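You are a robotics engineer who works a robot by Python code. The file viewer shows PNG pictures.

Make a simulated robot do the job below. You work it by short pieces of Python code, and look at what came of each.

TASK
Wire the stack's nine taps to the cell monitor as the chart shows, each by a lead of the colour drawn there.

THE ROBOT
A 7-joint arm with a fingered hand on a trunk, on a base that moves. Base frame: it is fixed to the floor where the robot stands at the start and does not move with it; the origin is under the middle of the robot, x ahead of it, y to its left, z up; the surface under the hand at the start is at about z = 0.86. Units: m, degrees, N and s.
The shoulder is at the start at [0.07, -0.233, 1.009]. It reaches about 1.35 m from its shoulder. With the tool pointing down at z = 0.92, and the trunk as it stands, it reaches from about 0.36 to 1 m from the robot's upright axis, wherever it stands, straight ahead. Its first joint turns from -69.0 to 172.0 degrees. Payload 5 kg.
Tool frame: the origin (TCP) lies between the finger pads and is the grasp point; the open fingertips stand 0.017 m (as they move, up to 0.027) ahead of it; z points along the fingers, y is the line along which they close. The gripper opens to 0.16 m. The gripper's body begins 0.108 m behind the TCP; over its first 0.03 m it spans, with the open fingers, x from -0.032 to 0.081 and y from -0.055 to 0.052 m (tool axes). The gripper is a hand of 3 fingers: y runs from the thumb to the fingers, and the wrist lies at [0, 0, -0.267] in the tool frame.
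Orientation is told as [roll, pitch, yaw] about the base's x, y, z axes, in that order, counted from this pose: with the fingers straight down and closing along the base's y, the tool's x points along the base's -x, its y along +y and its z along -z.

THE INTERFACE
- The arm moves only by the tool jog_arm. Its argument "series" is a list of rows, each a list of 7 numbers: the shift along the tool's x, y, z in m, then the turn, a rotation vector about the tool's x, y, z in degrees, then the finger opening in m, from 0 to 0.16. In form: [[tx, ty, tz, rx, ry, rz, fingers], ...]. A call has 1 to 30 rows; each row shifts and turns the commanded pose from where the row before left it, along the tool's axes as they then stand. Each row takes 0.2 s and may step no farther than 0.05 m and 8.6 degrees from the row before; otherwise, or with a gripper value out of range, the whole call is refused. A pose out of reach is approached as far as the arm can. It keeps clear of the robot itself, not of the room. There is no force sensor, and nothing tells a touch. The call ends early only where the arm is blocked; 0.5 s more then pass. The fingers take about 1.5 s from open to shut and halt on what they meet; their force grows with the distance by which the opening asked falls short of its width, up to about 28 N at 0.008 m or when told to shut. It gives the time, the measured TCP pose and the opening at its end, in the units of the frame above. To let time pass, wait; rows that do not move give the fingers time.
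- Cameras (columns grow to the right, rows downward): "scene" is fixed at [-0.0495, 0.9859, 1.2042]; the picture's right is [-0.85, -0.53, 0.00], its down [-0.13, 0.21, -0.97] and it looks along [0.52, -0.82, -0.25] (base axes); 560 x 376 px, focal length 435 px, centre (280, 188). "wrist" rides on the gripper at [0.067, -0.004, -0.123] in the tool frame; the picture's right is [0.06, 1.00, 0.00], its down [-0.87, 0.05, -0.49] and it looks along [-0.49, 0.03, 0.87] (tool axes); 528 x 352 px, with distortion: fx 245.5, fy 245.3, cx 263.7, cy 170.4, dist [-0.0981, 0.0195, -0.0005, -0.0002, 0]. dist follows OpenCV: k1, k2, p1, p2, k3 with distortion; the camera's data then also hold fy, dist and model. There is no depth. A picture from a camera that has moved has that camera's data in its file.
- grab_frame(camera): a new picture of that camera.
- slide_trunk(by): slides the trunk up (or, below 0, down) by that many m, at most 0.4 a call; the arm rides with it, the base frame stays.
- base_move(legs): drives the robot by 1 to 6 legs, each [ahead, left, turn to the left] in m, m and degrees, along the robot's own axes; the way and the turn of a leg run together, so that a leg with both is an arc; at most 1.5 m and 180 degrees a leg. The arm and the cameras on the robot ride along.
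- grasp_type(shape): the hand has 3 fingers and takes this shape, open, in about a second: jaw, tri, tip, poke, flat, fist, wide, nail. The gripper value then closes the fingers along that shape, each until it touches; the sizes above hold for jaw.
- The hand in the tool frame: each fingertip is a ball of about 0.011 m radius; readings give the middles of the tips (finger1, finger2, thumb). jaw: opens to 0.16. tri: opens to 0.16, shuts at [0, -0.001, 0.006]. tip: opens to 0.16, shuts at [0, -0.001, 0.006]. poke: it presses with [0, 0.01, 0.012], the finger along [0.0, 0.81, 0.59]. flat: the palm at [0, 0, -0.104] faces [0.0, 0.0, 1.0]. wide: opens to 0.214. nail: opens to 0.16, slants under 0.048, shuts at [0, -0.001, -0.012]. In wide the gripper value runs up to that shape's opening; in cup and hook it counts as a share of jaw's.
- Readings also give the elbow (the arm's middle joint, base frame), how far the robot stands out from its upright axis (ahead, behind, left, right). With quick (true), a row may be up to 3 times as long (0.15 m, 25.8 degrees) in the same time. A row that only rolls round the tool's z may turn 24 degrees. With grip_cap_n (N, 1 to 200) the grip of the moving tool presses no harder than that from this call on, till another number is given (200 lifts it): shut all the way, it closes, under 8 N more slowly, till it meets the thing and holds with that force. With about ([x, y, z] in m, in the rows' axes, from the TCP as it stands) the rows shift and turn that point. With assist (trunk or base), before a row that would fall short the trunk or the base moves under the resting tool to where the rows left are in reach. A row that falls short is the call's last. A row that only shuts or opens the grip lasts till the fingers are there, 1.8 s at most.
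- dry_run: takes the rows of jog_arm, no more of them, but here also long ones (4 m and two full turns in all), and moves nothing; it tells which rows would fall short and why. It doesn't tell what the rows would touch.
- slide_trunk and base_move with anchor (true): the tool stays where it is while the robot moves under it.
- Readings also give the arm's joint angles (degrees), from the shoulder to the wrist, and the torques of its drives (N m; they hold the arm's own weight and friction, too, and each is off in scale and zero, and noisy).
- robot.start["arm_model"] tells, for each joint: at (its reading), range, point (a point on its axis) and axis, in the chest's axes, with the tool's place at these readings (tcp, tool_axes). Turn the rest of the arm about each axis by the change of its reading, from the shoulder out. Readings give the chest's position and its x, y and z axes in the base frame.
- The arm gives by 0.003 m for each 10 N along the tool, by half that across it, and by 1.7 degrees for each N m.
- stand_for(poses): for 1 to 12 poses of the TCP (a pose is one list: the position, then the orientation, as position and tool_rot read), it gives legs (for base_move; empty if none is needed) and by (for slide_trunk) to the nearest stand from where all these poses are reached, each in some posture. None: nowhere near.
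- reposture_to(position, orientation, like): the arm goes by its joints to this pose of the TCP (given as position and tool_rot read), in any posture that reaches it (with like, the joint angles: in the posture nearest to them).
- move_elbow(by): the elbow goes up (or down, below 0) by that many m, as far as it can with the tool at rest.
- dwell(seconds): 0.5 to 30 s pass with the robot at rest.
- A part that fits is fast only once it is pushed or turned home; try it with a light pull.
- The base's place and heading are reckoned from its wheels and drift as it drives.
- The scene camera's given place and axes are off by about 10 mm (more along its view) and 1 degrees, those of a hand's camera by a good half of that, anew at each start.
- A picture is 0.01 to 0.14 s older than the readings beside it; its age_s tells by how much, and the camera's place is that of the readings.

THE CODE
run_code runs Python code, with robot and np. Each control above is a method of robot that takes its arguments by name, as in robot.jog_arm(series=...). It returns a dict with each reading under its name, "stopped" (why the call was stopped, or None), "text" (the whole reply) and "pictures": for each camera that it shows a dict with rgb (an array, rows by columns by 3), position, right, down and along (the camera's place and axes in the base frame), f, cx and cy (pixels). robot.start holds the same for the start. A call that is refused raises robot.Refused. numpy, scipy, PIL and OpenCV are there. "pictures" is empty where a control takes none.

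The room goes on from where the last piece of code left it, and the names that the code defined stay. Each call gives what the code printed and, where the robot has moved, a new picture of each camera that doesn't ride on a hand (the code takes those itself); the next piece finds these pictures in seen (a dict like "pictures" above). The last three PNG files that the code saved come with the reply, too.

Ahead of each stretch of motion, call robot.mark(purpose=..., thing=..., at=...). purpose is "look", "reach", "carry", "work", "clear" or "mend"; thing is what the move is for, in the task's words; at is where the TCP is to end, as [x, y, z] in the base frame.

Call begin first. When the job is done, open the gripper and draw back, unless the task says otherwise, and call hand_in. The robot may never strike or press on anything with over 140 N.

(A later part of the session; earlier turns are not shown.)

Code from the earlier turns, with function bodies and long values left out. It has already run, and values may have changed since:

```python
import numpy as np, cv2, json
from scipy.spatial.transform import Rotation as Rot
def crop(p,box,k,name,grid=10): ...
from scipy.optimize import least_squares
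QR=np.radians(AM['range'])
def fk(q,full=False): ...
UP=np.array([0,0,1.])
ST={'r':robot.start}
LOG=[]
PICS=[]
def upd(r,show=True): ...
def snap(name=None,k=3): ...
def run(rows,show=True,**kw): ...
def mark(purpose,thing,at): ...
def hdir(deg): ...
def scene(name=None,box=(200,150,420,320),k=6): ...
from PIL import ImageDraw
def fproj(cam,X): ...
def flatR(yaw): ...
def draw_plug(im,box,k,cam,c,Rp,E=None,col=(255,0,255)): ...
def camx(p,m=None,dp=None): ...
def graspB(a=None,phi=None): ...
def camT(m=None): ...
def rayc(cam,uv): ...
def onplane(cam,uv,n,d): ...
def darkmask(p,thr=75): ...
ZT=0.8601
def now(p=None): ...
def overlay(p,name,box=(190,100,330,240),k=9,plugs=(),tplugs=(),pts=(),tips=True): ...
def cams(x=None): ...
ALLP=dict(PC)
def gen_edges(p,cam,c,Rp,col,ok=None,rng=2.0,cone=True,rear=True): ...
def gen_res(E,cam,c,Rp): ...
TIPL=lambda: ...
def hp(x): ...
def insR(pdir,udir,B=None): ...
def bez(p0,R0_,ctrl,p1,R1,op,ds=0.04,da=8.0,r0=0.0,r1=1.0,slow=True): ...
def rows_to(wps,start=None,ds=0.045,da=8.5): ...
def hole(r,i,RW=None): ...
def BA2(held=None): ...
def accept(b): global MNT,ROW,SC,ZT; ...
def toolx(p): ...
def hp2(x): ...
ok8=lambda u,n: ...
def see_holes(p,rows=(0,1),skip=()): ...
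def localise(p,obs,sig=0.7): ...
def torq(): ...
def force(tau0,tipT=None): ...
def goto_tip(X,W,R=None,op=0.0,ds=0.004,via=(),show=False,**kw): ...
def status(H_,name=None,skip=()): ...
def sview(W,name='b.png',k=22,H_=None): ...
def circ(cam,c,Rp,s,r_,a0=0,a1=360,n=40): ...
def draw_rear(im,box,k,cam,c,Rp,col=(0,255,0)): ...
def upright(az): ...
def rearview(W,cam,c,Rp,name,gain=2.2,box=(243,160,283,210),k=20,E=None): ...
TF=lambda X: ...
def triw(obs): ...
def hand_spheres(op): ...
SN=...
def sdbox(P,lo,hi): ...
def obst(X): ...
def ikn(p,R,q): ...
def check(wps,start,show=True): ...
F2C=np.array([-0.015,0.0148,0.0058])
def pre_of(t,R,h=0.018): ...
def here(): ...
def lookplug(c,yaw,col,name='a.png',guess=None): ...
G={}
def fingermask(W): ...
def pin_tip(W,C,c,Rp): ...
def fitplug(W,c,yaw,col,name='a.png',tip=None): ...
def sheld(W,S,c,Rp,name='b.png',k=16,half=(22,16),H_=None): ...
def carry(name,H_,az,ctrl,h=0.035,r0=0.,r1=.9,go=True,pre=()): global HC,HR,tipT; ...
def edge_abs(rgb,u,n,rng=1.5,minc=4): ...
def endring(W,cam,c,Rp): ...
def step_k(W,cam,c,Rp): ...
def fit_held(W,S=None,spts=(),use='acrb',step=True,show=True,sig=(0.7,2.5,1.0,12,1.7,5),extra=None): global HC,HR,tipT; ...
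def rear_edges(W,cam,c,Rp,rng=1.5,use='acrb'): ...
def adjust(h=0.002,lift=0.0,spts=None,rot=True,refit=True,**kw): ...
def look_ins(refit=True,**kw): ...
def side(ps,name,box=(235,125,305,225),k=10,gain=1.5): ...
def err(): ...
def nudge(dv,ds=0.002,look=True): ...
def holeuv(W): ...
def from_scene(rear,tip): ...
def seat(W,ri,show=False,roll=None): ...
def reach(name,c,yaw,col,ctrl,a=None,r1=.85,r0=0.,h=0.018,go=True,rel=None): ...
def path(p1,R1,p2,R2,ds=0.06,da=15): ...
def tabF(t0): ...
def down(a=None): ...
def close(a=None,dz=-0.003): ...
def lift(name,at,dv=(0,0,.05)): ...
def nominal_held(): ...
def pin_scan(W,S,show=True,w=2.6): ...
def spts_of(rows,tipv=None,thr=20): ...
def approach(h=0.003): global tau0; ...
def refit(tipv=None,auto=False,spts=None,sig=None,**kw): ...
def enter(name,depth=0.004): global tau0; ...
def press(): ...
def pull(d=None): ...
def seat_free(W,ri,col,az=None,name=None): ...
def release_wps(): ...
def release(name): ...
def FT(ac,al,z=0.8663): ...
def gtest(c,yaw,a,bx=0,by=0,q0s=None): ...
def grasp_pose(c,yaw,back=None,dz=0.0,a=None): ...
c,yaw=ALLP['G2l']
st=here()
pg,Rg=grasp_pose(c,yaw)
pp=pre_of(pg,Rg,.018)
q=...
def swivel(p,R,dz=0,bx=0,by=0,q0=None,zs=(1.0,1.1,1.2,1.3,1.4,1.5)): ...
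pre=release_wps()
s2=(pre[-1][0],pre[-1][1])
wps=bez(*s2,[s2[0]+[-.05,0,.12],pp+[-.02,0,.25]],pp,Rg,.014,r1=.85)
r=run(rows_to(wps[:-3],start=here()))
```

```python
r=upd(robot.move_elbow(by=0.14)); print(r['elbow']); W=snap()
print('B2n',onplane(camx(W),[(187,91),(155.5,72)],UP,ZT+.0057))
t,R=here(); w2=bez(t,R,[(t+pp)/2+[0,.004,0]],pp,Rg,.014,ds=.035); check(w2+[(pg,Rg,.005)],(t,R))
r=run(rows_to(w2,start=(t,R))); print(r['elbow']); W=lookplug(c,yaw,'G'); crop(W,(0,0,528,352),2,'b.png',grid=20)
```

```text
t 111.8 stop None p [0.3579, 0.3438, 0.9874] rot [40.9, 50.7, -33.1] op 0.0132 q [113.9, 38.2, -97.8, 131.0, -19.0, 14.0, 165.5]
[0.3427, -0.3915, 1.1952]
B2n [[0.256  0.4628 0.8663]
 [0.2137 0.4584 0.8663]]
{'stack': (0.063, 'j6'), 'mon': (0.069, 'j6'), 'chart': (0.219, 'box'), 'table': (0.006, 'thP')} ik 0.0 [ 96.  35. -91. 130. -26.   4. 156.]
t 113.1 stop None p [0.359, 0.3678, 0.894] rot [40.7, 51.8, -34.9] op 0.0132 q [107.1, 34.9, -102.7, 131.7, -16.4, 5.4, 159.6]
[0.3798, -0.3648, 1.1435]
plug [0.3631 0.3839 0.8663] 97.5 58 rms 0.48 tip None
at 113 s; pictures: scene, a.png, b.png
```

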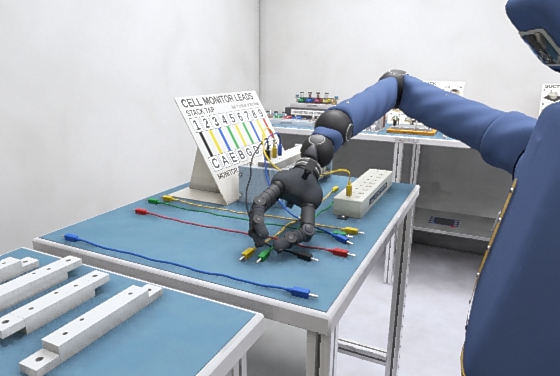

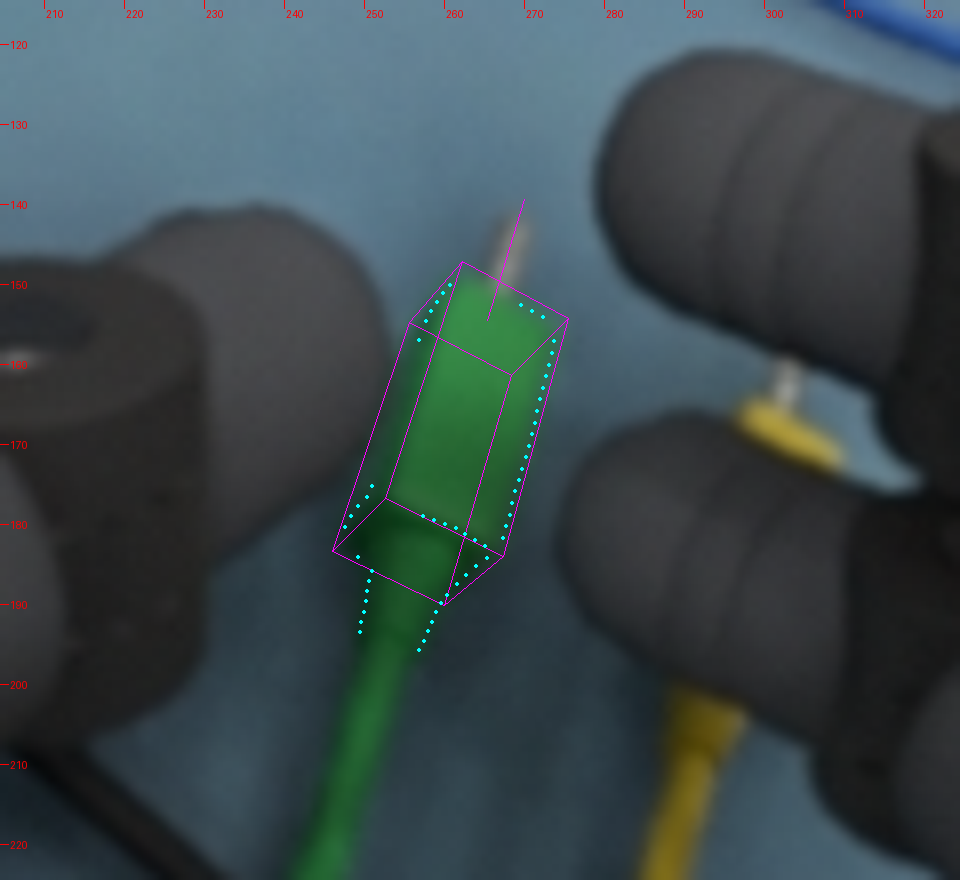

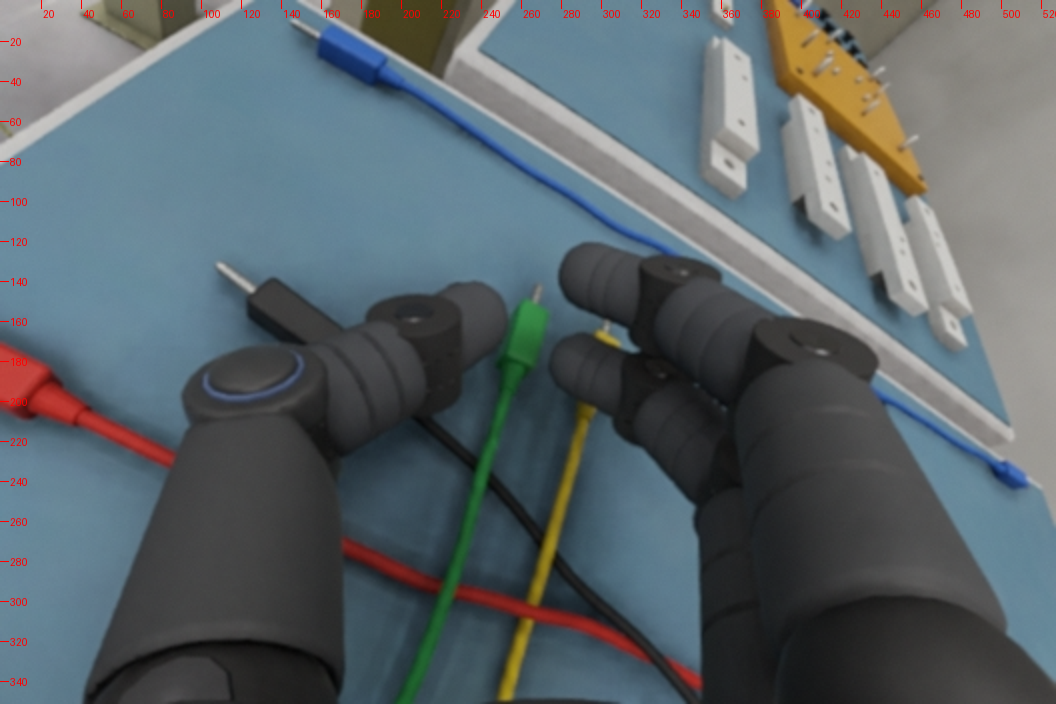

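```python
C=camx(W)
ya,yb=onplane(C,[(293.3,201),(303,158.5)],UP,ZT+.0057); print(ya,yb)
Wp=PICS[-2]; yy=onplane(camx(Wp),[(255,210),(264.5,181.5)],UP,ZT+.0057); print('Y3l',yy)
kk=onplane(C,[(109,131.5),(127,146),(209,208)],UP,ZT+.0057); print('K',kk)
print('B2f',onplane(C,[(506,237)],UP,ZT+.0057),'B2n',onplane(C,[(176,29),(146,9)],UP,ZT+.0057))
def plugclear(t,R,op,c,yaw):
    S=hand_spheres(op); X=(t+S[:,:3]@R.T-c)@flatR(yaw)
    d=np.minimum(sdbox(X,(-.0135,-.0057,-.0057),(.0135,.0057,.0057)),sdbox(X,(-.025,-.003,-.003),(.0295,.003,.003)))-S[:,3]; i=d.argmin(); return round(d[i]*1e3,1),SN[i]
pg,Rg=grasp_pose(G['c'],G['yaw'])
d=kk[0]-kk[1]; Kc=kk[0]-hdir(178.6)*.0295
for op in (.014,.008):
    print(op,'Y3l',plugclear(pg,Rg,op,*ALLP['Y3l']),'K',plugclear(pg,Rg,op,Kc,178.6),'self',plugclear(pg,Rg,op,G['c'],G['yaw']))
print((ALLP['Y3l'][0]-G['c'])@flatR(G['yaw']))
```

```text
[0.395  0.375  0.8663] [0.391  0.4164 0.8663]
Y3l [[0.3982 0.3792 0.8663]
 [0.3934 0.4179 0.8663]]
K [[0.2713 0.3452 0.8663]
 [0.2848 0.3435 0.8663]
 [0.3449 0.3372 0.8663]]
B2f [0.7395 0.526  0.8663] B2n [[0.2417 0.4605 0.8663]
 [0.2114 0.4603 0.8663]]
0.014 Y3l (np.float64(-3.6), 'f2') K (np.float64(-1.7), 'thD') self (np.float64(2.1), 'f2')
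0.008 Y3l (np.float64(-0.9), 'f2') K (np.float64(1.1), 'thD') self (np.float64(-0.5), 'f2')
[ 0.0056 -0.0314 -0.0005]
at 113 s; pictures: none, as the robot has not moved
```

```python
def down(a=None,behind=0.,side_=0.):
    G['t0']=torq(); pg,Rg=grasp_pose(G['c'],G['yaw'],dz=0.0045,a=a); F_=flatR(G['yaw']); pg=pg+F_[:,1]*side_
    via=[(pg-F_[:,0]*behind+[0,0,.001],Rg,.014,0.008)] if behind else []
    run(rows_to(via+[(pg,Rg,.014,0.008 if not behind else .004)],start=here()),False); W=snap(); fitplug(W,G['c'],G['yaw'],G['col'],'a.png')
    pg,Rg=grasp_pose(G['c'],G['yaw'],dz=0.0045,a=a); t,R=toolx(W); print('err (p,s,u)',((t-pg)@flatR(G['yaw'])*1e3).round(1),'F',tabF(G['t0']))
down(behind=.006,side_=.0008); S=scene('b.png',(230,130,380,275),7)
```

```text
plug [0.3628 0.3836 0.8663] 95.2 61 rms 1.09 tip None
err (p,s,u) [ 0.7  2.8 -0.2] F -0.2
at 114 s; pictures: scene, a.png, b.png
```

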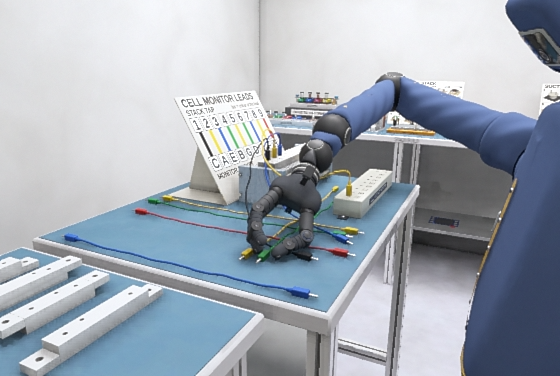

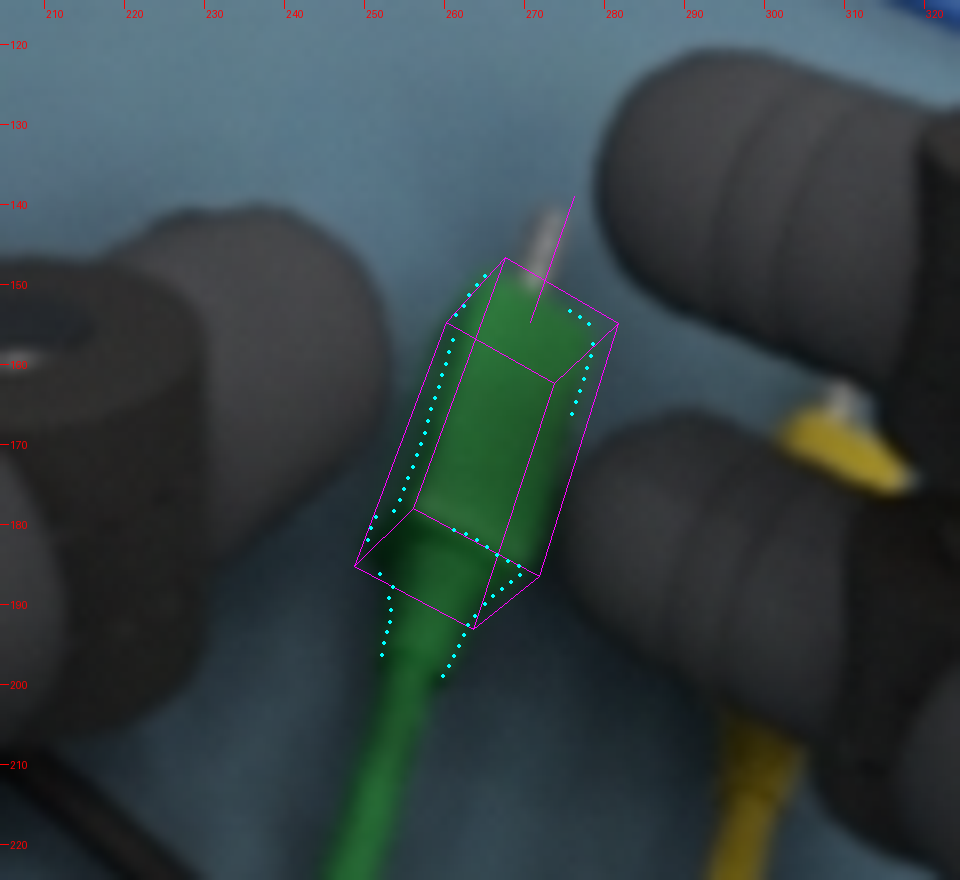

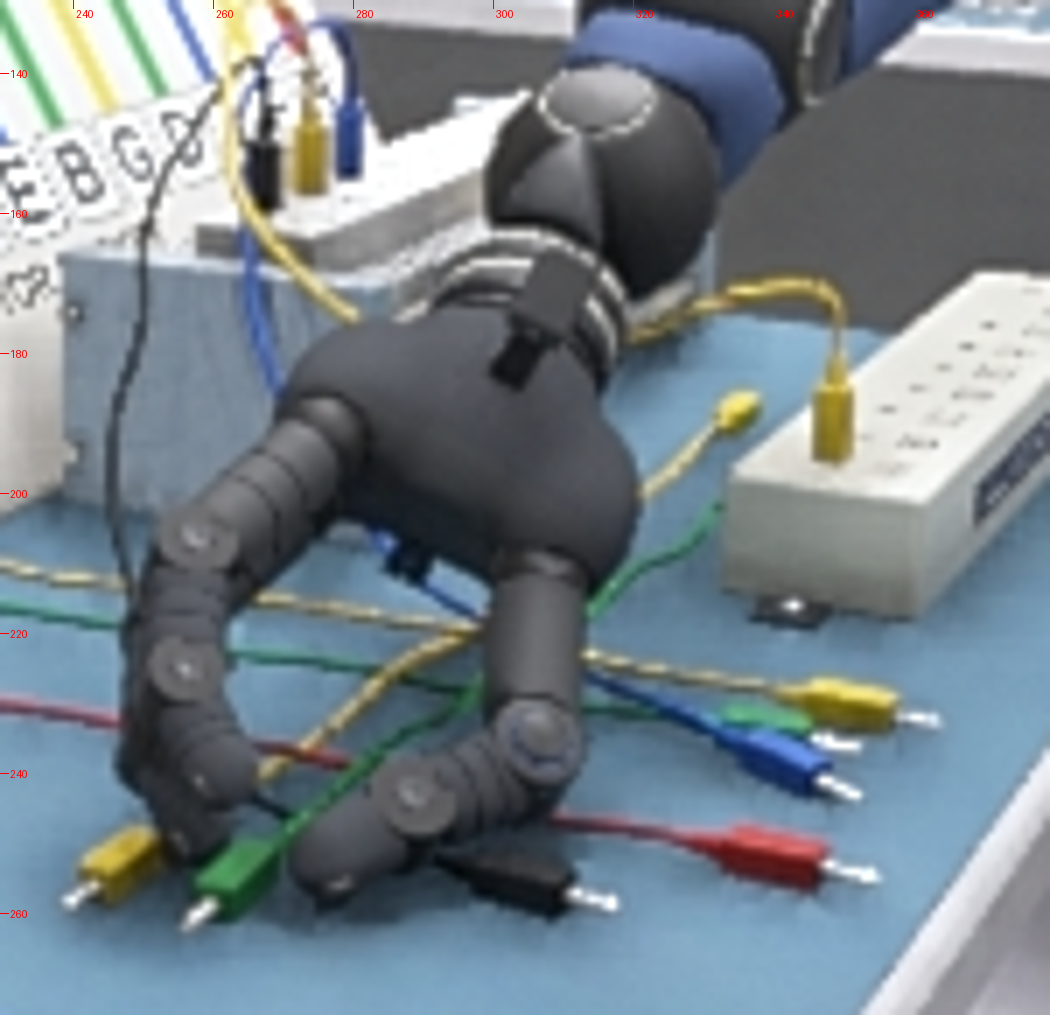

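```python
W=G['W']; side([PICS[-2],W],'b.png',box=(240,130,290,205),k=14,gain=2.2)
fitplug(W,np.array([0.3631,0.3839,0.8663]),97.5,'G',tip=np.array([274.2,140.8]))
pg,Rg=grasp_pose(G['c'],G['yaw'],dz=0.0045); t,R=toolx(W); print('err (p,s,u)',((t-pg)@flatR(G['yaw'])*1e3).round(1))
```

```text
plug [0.3627 0.3834 0.8663] 95.5 61 rms 1.3 tip [274.2 140.8]
err (p,s,u) [ 0.9  2.8 -0.2]
at 114 s; pictures: b.png, a.png
```

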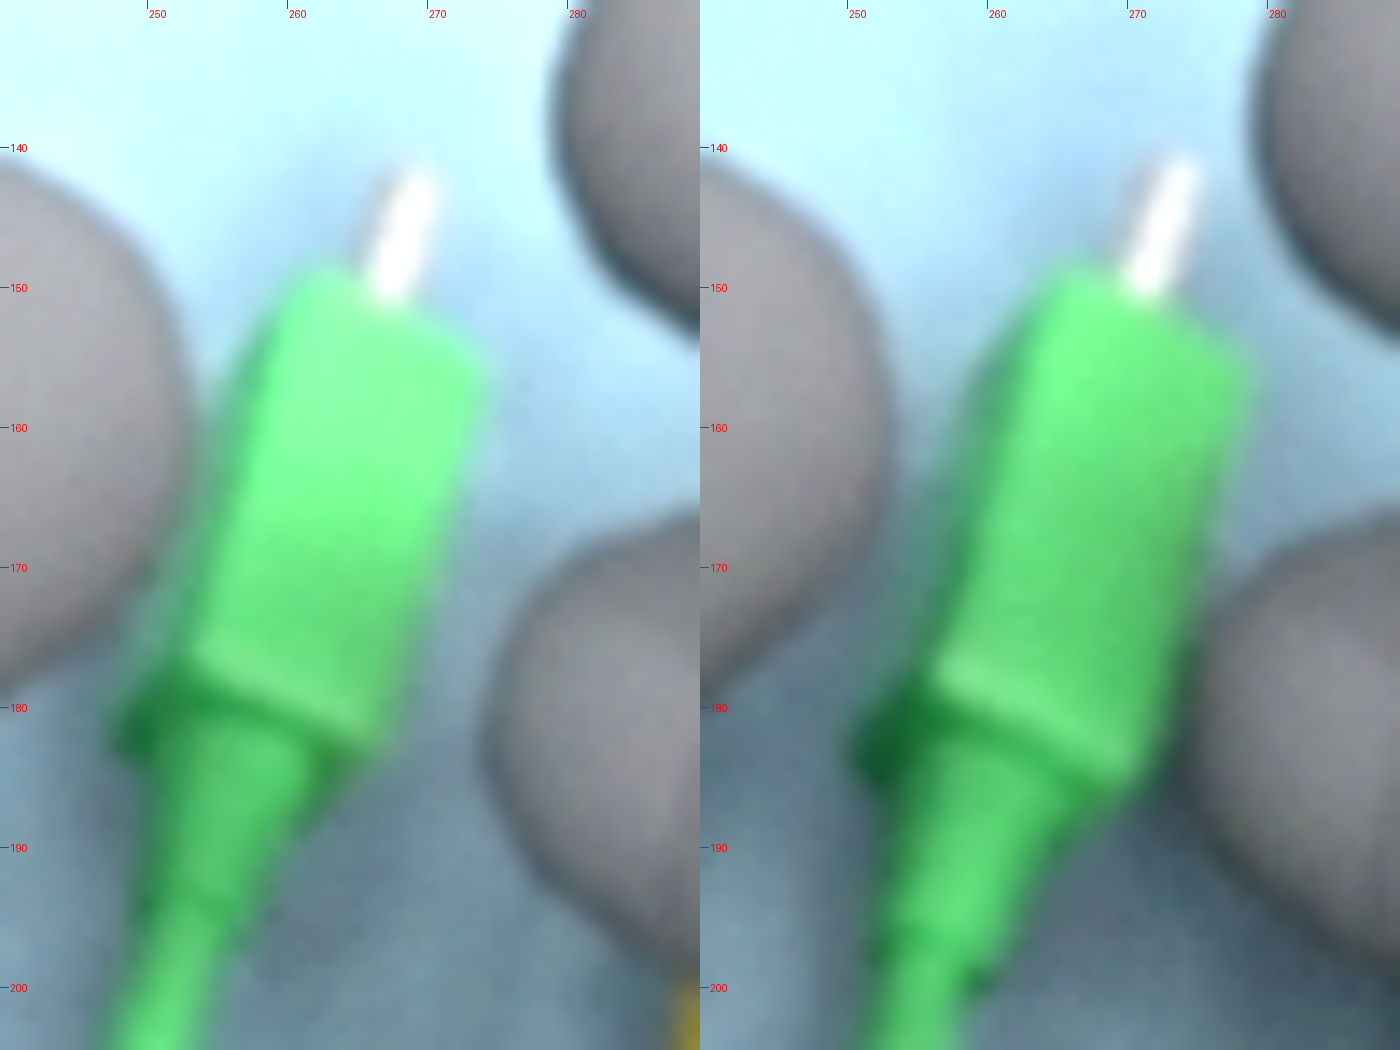

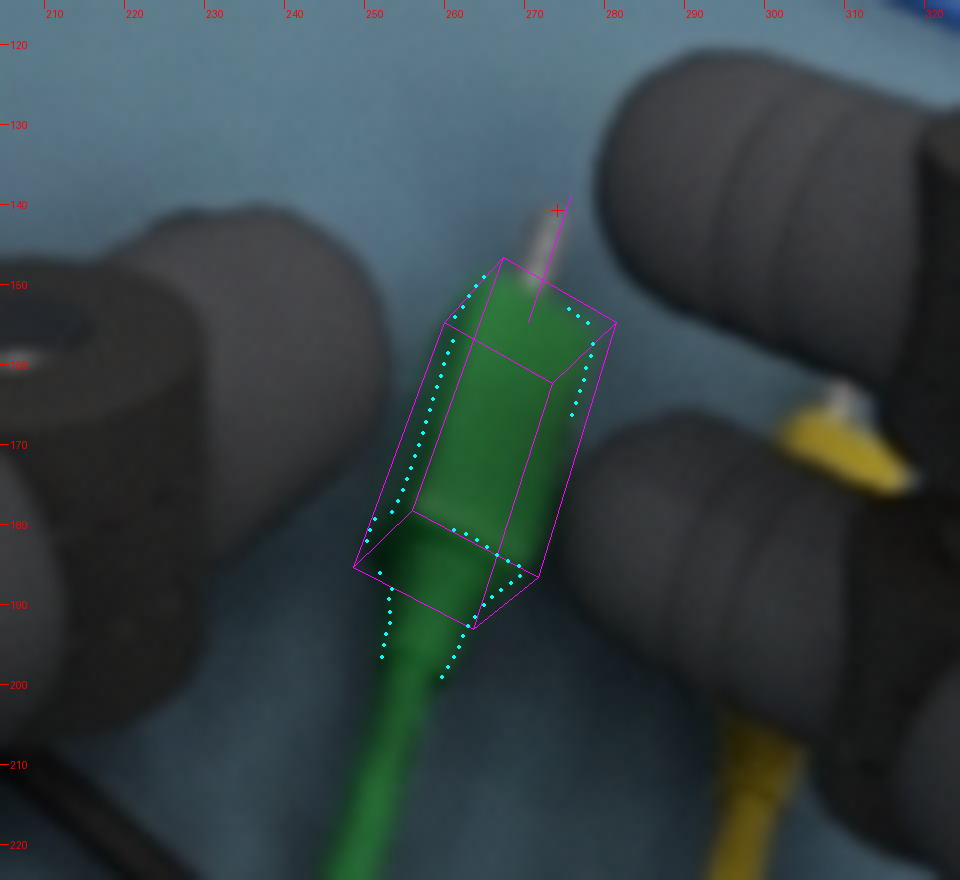

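```python
S=scene(); t,R=toolx(W); box=(232,228,300,270); k=20
im=crop(S,box,k,None,grid=5); d=ImageDraw.Draw(im); CS=cams()
for tp,rr in zip(np.array(ST['r']['fingertips']),(.0105,.0105,.012)):
    X=t+R@tp; u=(fproj(CS,X)[0]-box[:2]+.5)*k; r_=rr*435/((X-CS[0])@CS[1][:,2])*k; d.ellipse([u[0]-r_,u[1]-r_,u[0]+r_,u[1]+r_],outline=(255,0,0)); print(X.round(4))
draw_plug(im,box,k,CS,G['c'],flatR(G['yaw'])); im.save('b.png')
print(np.degrees(Rot.from_matrix(R.T@Rg).as_rotvec()), ST['r']['chest axes'], ST['r']['chest position'])
tq,Rq=fk(np.radians(ST['r']['joint angles'])); A=np.array(ST['r']['chest axes']).T; print(A@tq+ST['r']['chest position']-t)
```

```text
[0.3631 0.3901 0.8977]
[0.3785 0.3793 0.8736]
[0.3399 0.3711 0.8725]
[-1.5873 -0.683   1.0071] [[1.0, -0.0041, -0.0042], [0.0041, 1.0, 0.003], [0.0042, -0.003, 1.0]] [-0.1465, 0.1575, 1.0076]
[-0.003   0.0001  0.0036]
at 114 s; pictures: b.png
```

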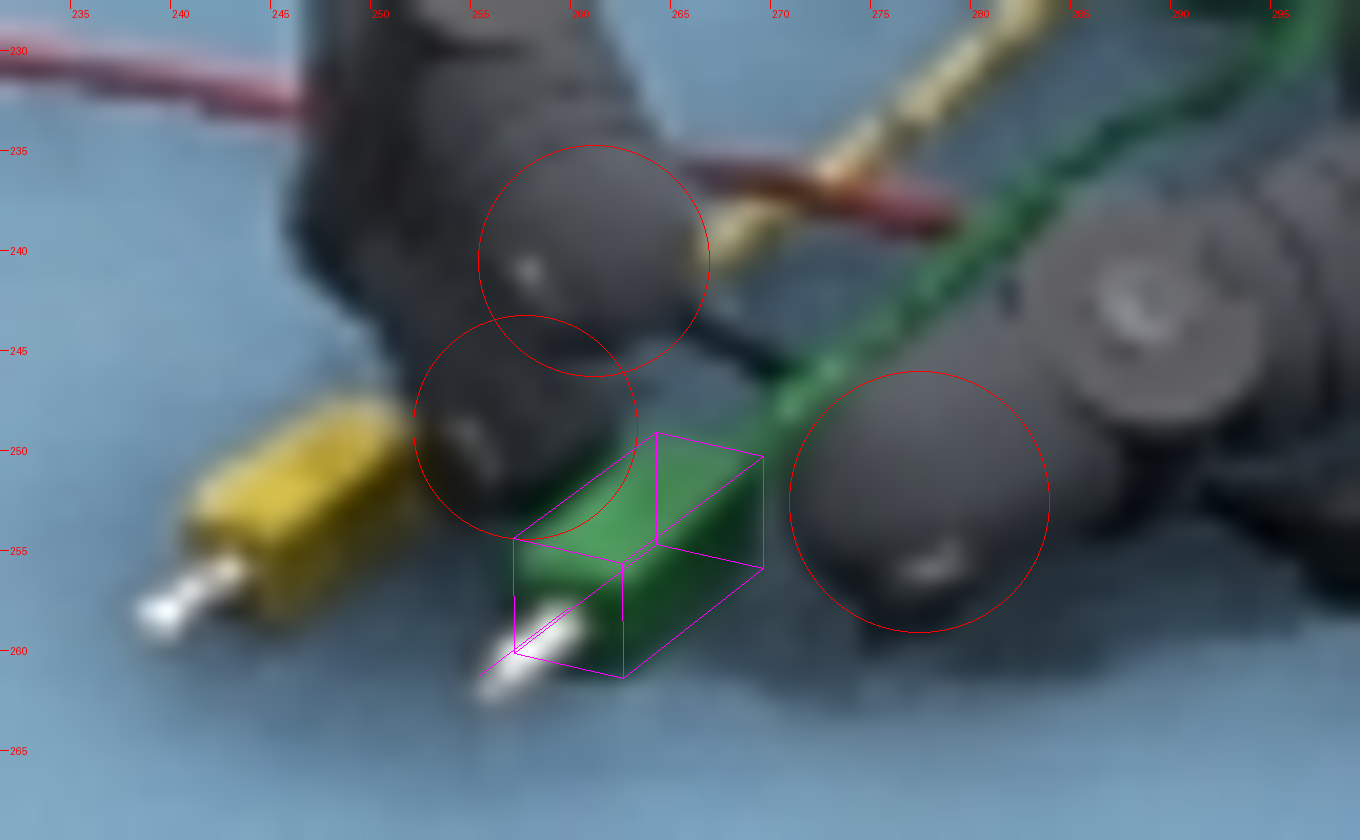

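```python
def fitfree(W,c,yaw,col,tip=None,name='a.png',sz=4.):
    C=camx(W); M=fingermask(W); ok=lambda u,n:not any(M[int(round(q[1])),int(round(q[0]))] for q in(u,u+2*n))
    c=np.array(c,float); z0=ZT+.0057
    for rng in (4,3,2,1.5,1.5):
        Rp=flatR(yaw); E=gen_edges(W,C,c,Rp,col,ok,rng,cone=True,rear=(col!='K' and rng<4)); tp=tip if tip is not None else pin_tip(W,C,c,Rp)
        def f(x):
            cc=c+x[:3]/1e3; RR=flatR(yaw+x[3])
            return np.r_[gen_res(E,C,cc,RR)/.5,(fproj(C,cc+RR@TIPL())[0]-tp)*3 if tp is not None else [],x*0.02,(cc[2]-z0)*1e3/sz]
        o=least_squares(f,np.zeros(4),loss='soft_l1'); c=c+o.x[:3]/1e3; yaw+=o.x[3]
    print('free fit',c.round(4),round(yaw,1),'dz',((c[2]-z0)*1e3).round(1),len(E),'rms',np.sqrt(np.mean(o.fun**2)).round(2))
    if name: overlay(W,name,box=(225,125,305,215),k=10,plugs=[(c,flatR(yaw),E[:,1:])],tips=False,pts=[tp] if tp is not None else [])
    return c,yaw
ca,ya=fitfree(PICS[-2],[0.3631,0.3839,0.8663],97.5,'G',np.array([269.7,141.5]),'b.png')
cb,yb=fitfree(W,[0.3631,0.3839,0.8663],97.5,'G',np.array([274.2,140.6]))
Wb=[p for p in PICS if abs(p['tcp'][0][0]-.74)<.02 and abs(p['tcp'][0][1]-.30)<.01 and p['op']>.01]
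for p in Wb: fitfree(p,[0.7585,0.2964,0.8663],6.6,'B',name=None)
```

```text
free fit [0.3644 0.3881 0.8605] 97.4 dz -5.8 56 rms 0.92
free fit [0.3644 0.3892 0.8584] 96.3 dz -7.9 60 rms 1.84
free fit [0.7586 0.2963 0.8661] 6.7 dz -0.1 51 rms 0.56
free fit [0.7604 0.2958 0.8656] 6.5 dz -0.6 52 rms 1.01
at 114 s; pictures: b.png, a.png
```

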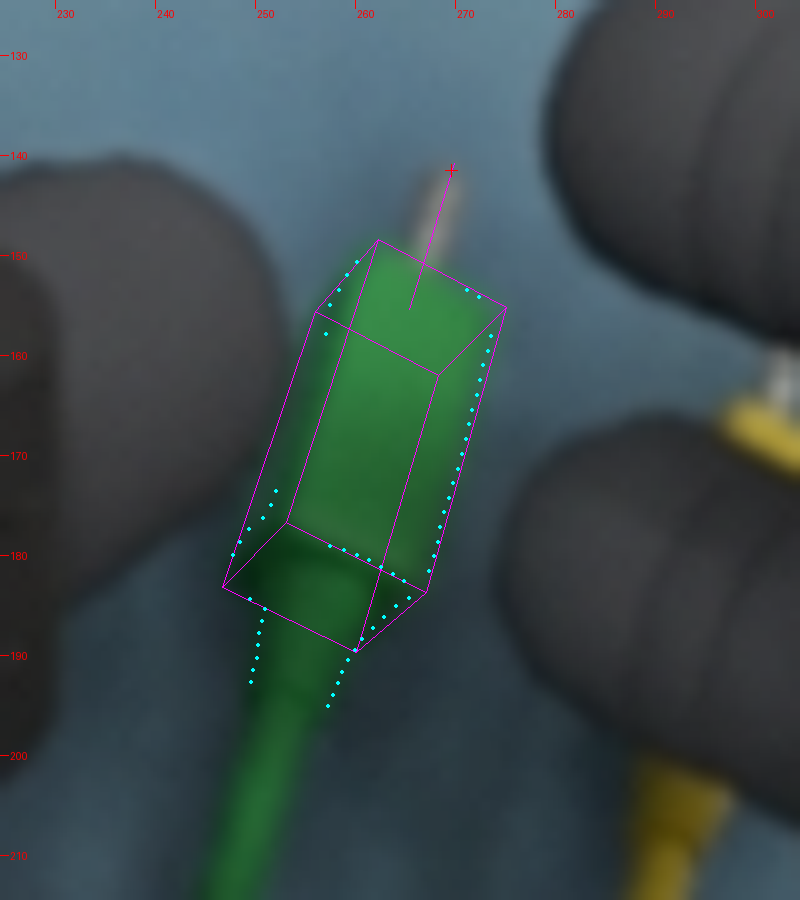

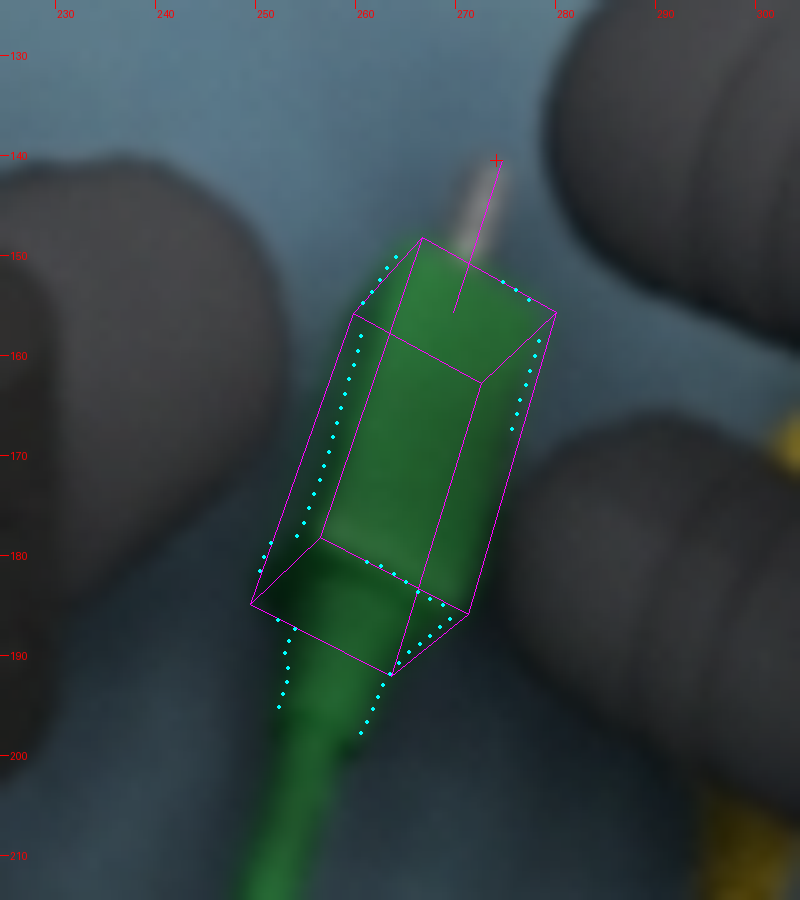

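```python
G['c']=np.array([0.3635,0.3860,0.8663]); G['yaw']=97.
pg,Rg=grasp_pose(G['c'],G['yaw'],dz=-0.002); pg=pg+flatR(97)[:,1]*.0005
r=run(rows_to([(pg,Rg,.014,.003)],start=here())); W=snap(); t,R=toolx(W); print('F',tabF(G['t0']),'f2 h',((t+R@F2C)[2]-ZT).round(4),r['fingertips'])
fitfree(W,G['c'],97.,'G')
S=scene(); im=crop(S,box,k,None,grid=5); d=ImageDraw.Draw(im)
for tp,rr in zip(np.array(ST['r']['fingertips']),(.0105,.0105,.012)):
    X=t+R@tp; u=(fproj(CS,X)[0]-box[:2]+.5)*k; r_=rr*435/((X-CS[0])@CS[1][:,2])*k; d.ellipse([u[0]-r_,u[1]-r_,u[0]+r_,u[1]+r_],outline=(255,0,0))
draw_plug(im,box,k,CS,G['c'],flatR(G['yaw'])); im.save('b.png')
```

```text
t 115.3 stop None p [0.3609, 0.3758, 0.8839] rot [40.9, 51.8, -35.1] op 0.0142 q [105.7, 33.8, -102.8, 131.2, -16.3, 3.9, 158.6]
F 21.3 f2 h 0.0134 [[0.0147, 0.017, 0.0065], [-0.0146, 0.0141, 0.0056], [-0.0001, -0.0192, 0.0044]]
free fit [0.3632 0.3885 0.8607] 97.1 dz -5.5 51 rms 1.55
at 115 s; pictures: scene, a.png, b.png
```

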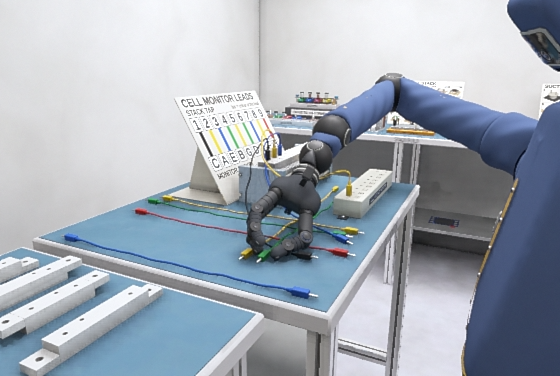

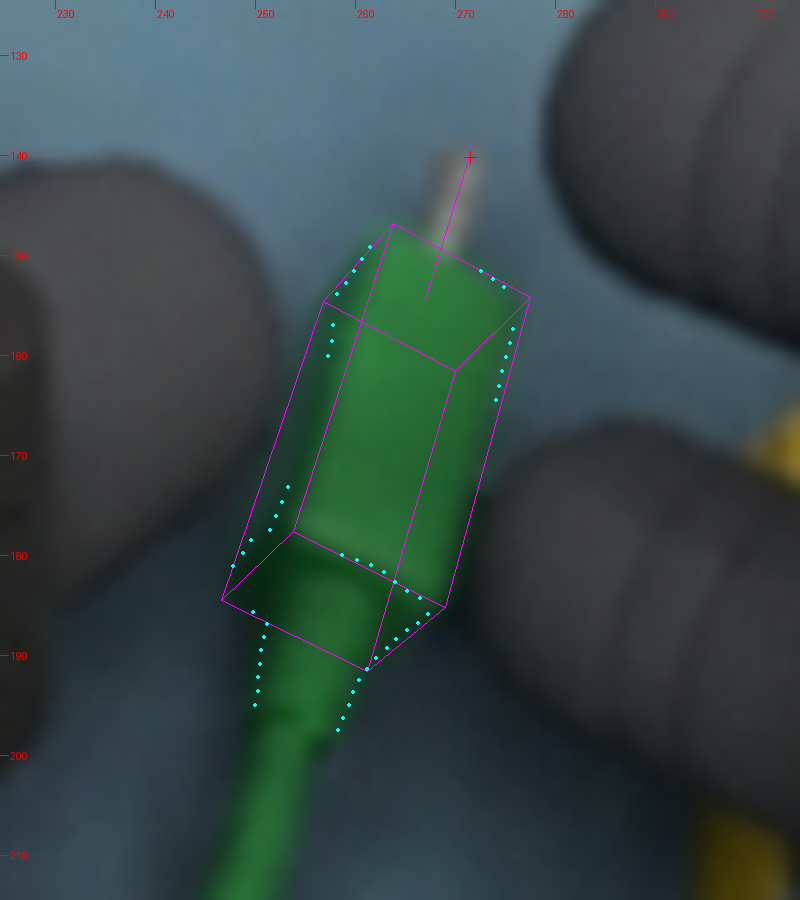

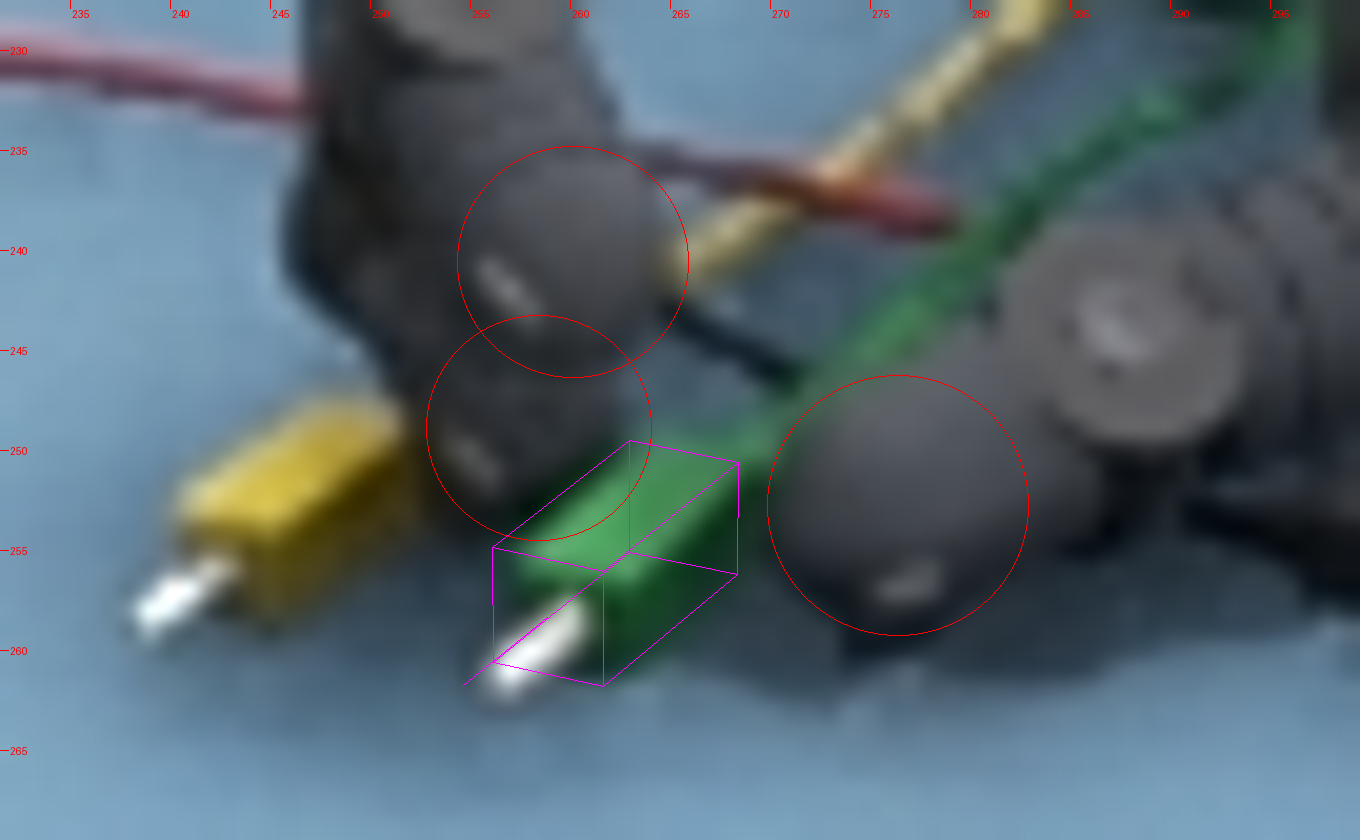

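```python
Wall=[p for p in PICS if p['tcp'][0][2]<0.8885]
for p in Wall: print(p['id'],p['tcp'][0],p['op'],((toolx(p)[0]+toolx(p)[1]@F2C)[2]-ZT).round(4),np.array(p['tips'])[:,1])
side([Wb[-1],W],'b.png',box=(235,125,300,210),k=11,gain=1.9)
crop(W,(130,100,400,300),4,'a.png',grid=20)
scene('c.png',(225,205,335,275),12)
print(torq()-G['t0'])
```

```text
6 [0.2665 0.4271 0.888 ] 0.0147 0.0184 [ 0.0171  0.0173 -0.0187]
7 [0.2672 0.4286 0.8802] 0.0016 0.0098 [ 0.0028  0.0149 -0.0099]
21 [0.7837 0.3789 0.8836] 0.0141 0.0145 [ 0.0176  0.0179 -0.0191]
22 [0.7816 0.3797 0.8798] 0.0017 0.0114 [ 0.005   0.0146 -0.0107]
36 [0.5934 0.3845 0.8849] 0.0136 0.0153 [ 0.0174  0.017  -0.019 ]
37 [0.5923 0.3868 0.8797] 0.003 0.0121 [ 0.0021  0.0143 -0.009 ]
50 [0.748  0.2997 0.8834] 0.013 0.0132 [ 0.0184  0.0162 -0.0179]
51 [0.7498 0.3014 0.8816] 0.0025 0.0102 [ 0.0053  0.0155 -0.0141]
63 [0.3585 0.3748 0.8843] 0.0132 0.0133 [ 0.017   0.0169 -0.0192]
64 [0.3609 0.3758 0.8839] 0.0142 0.0134 [ 0.017   0.0141 -0.0192]
[ -6.65   1.94 -14.01  -4.76  -7.3   -2.14   0.18]
at 115 s; pictures: b.png, a.png, c.png
```

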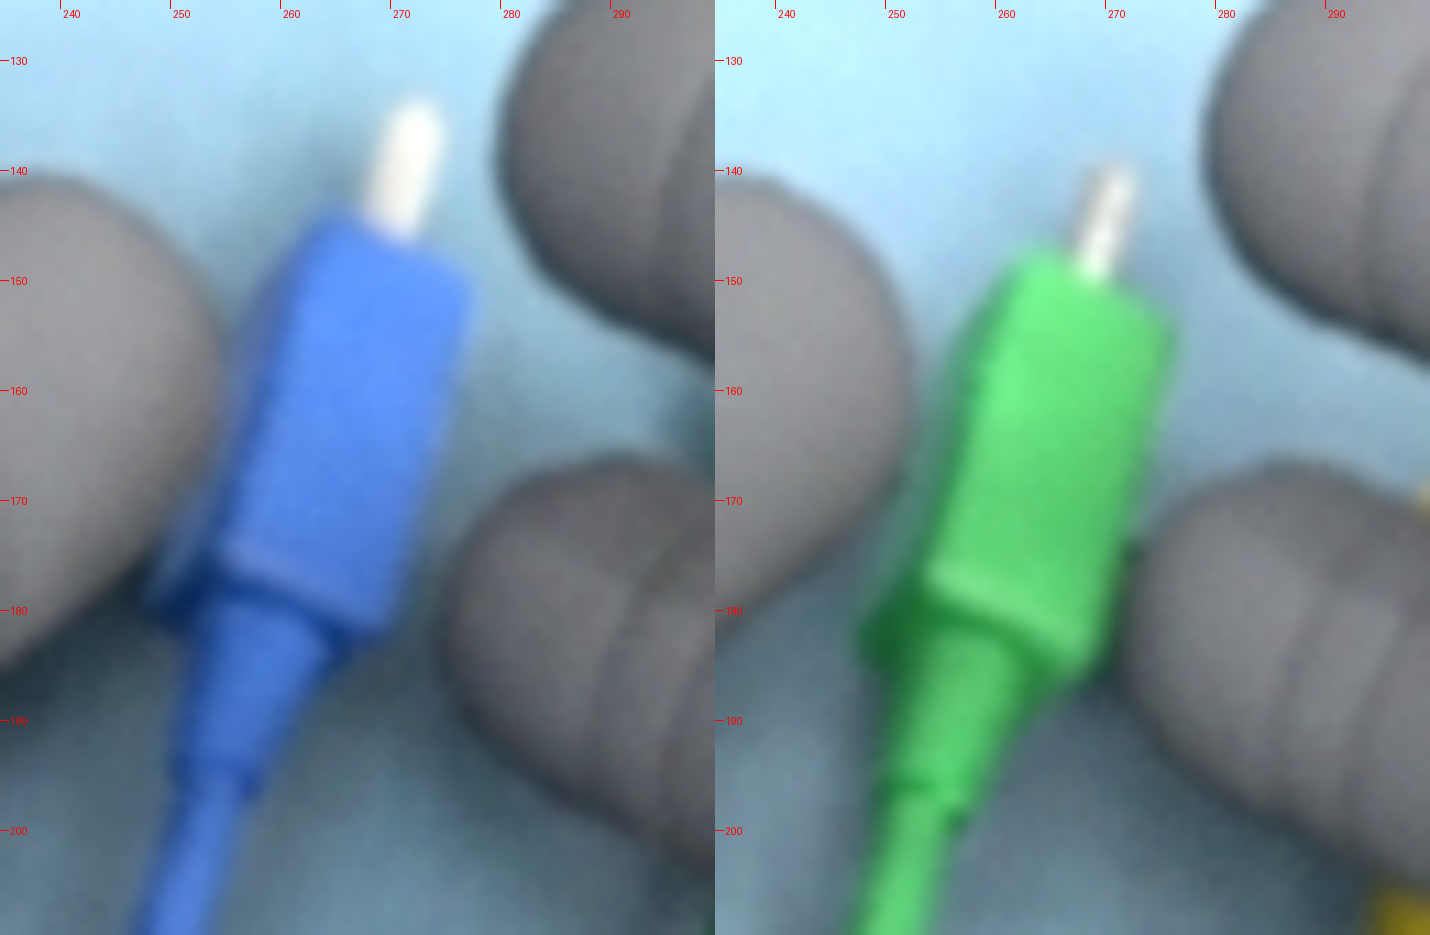

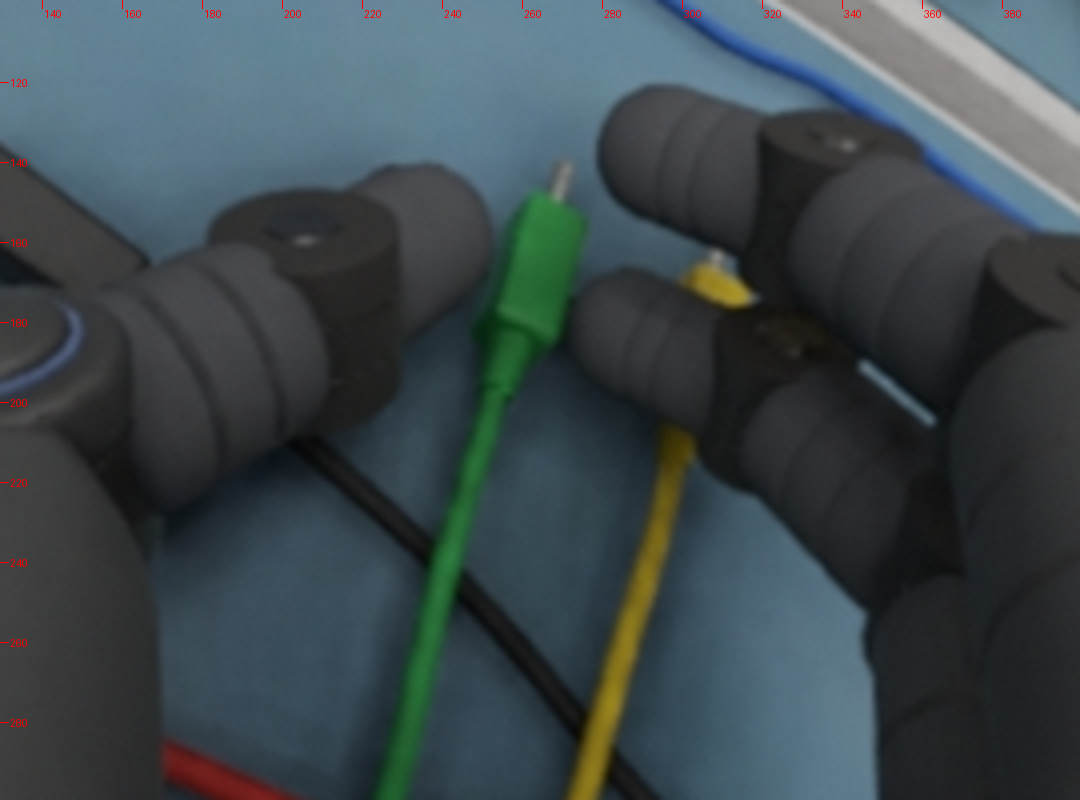

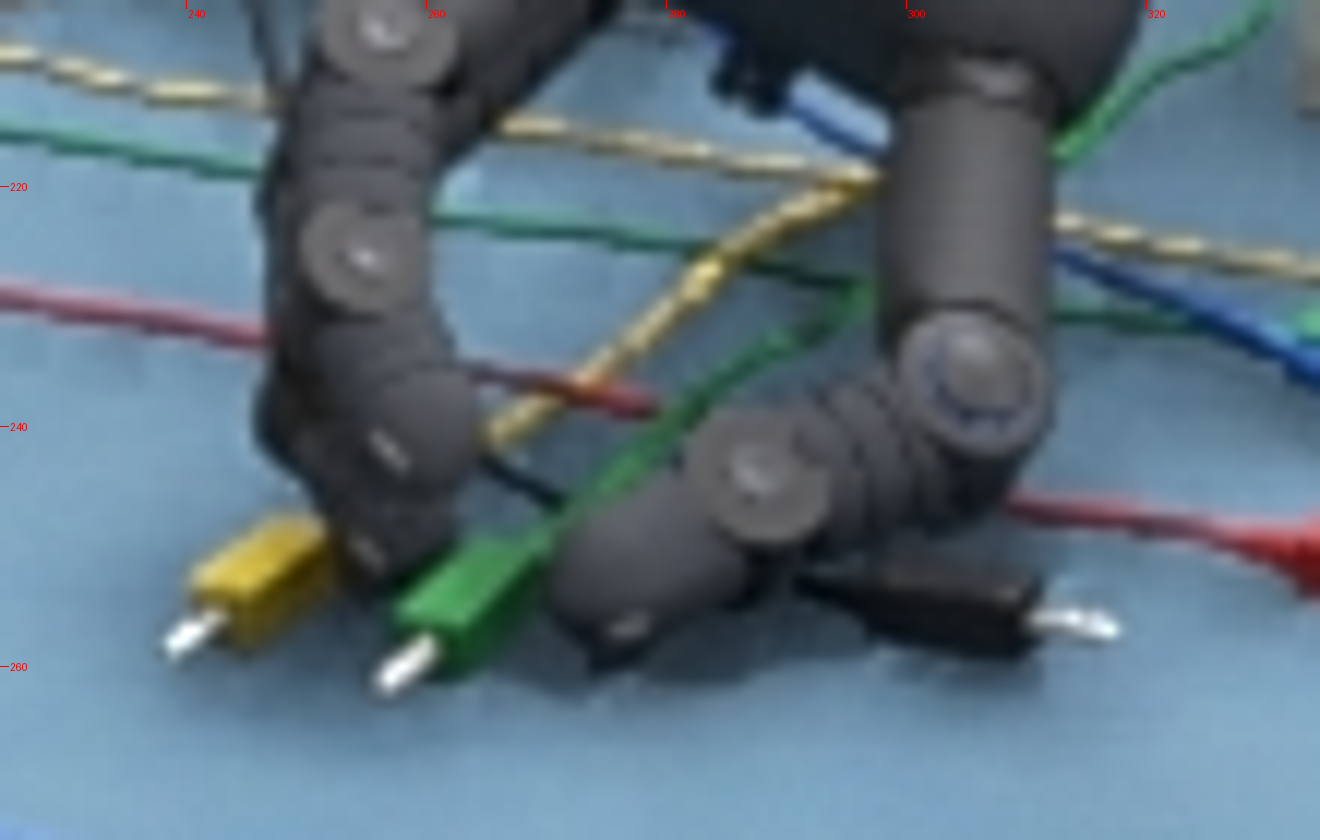

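```python
G['c']=np.array([0.3625,0.3852,0.8663]); G['yaw']=97.3
r=run([[0,0,0,0,0,0,0.0]]*2,False); W=snap(); G['Wc']=W; t,R=toolx(W)
G['hc'],G['hR']=R.T@(G['c']-t),R.T@flatR(G['yaw']); print('closed',r['opening'],np.ravel(r['fingertips']),'F',tabF(G['t0']),'f2 h',((t+R@F2C)[2]-ZT).round(4),'unmoved plug (p,s,u)',(G['hc']@graspB()*1e3).round(1))
side([G['W'],W],'a.png',box=(235,125,305,215),k=9,gain=1.7); scene('b.png',(235,225,305,270),16)
```

```text
closed 0.0006 [ 0.0147  0.0018  0.0036 -0.0145  0.0136  0.0056  0.     -0.0108  0.0041] F 11.8 f2 h 0.0109 unmoved plug (p,s,u) [  8.4  -3.4 -13.8]
at 116 s; pictures: scene, a.png, b.png
```

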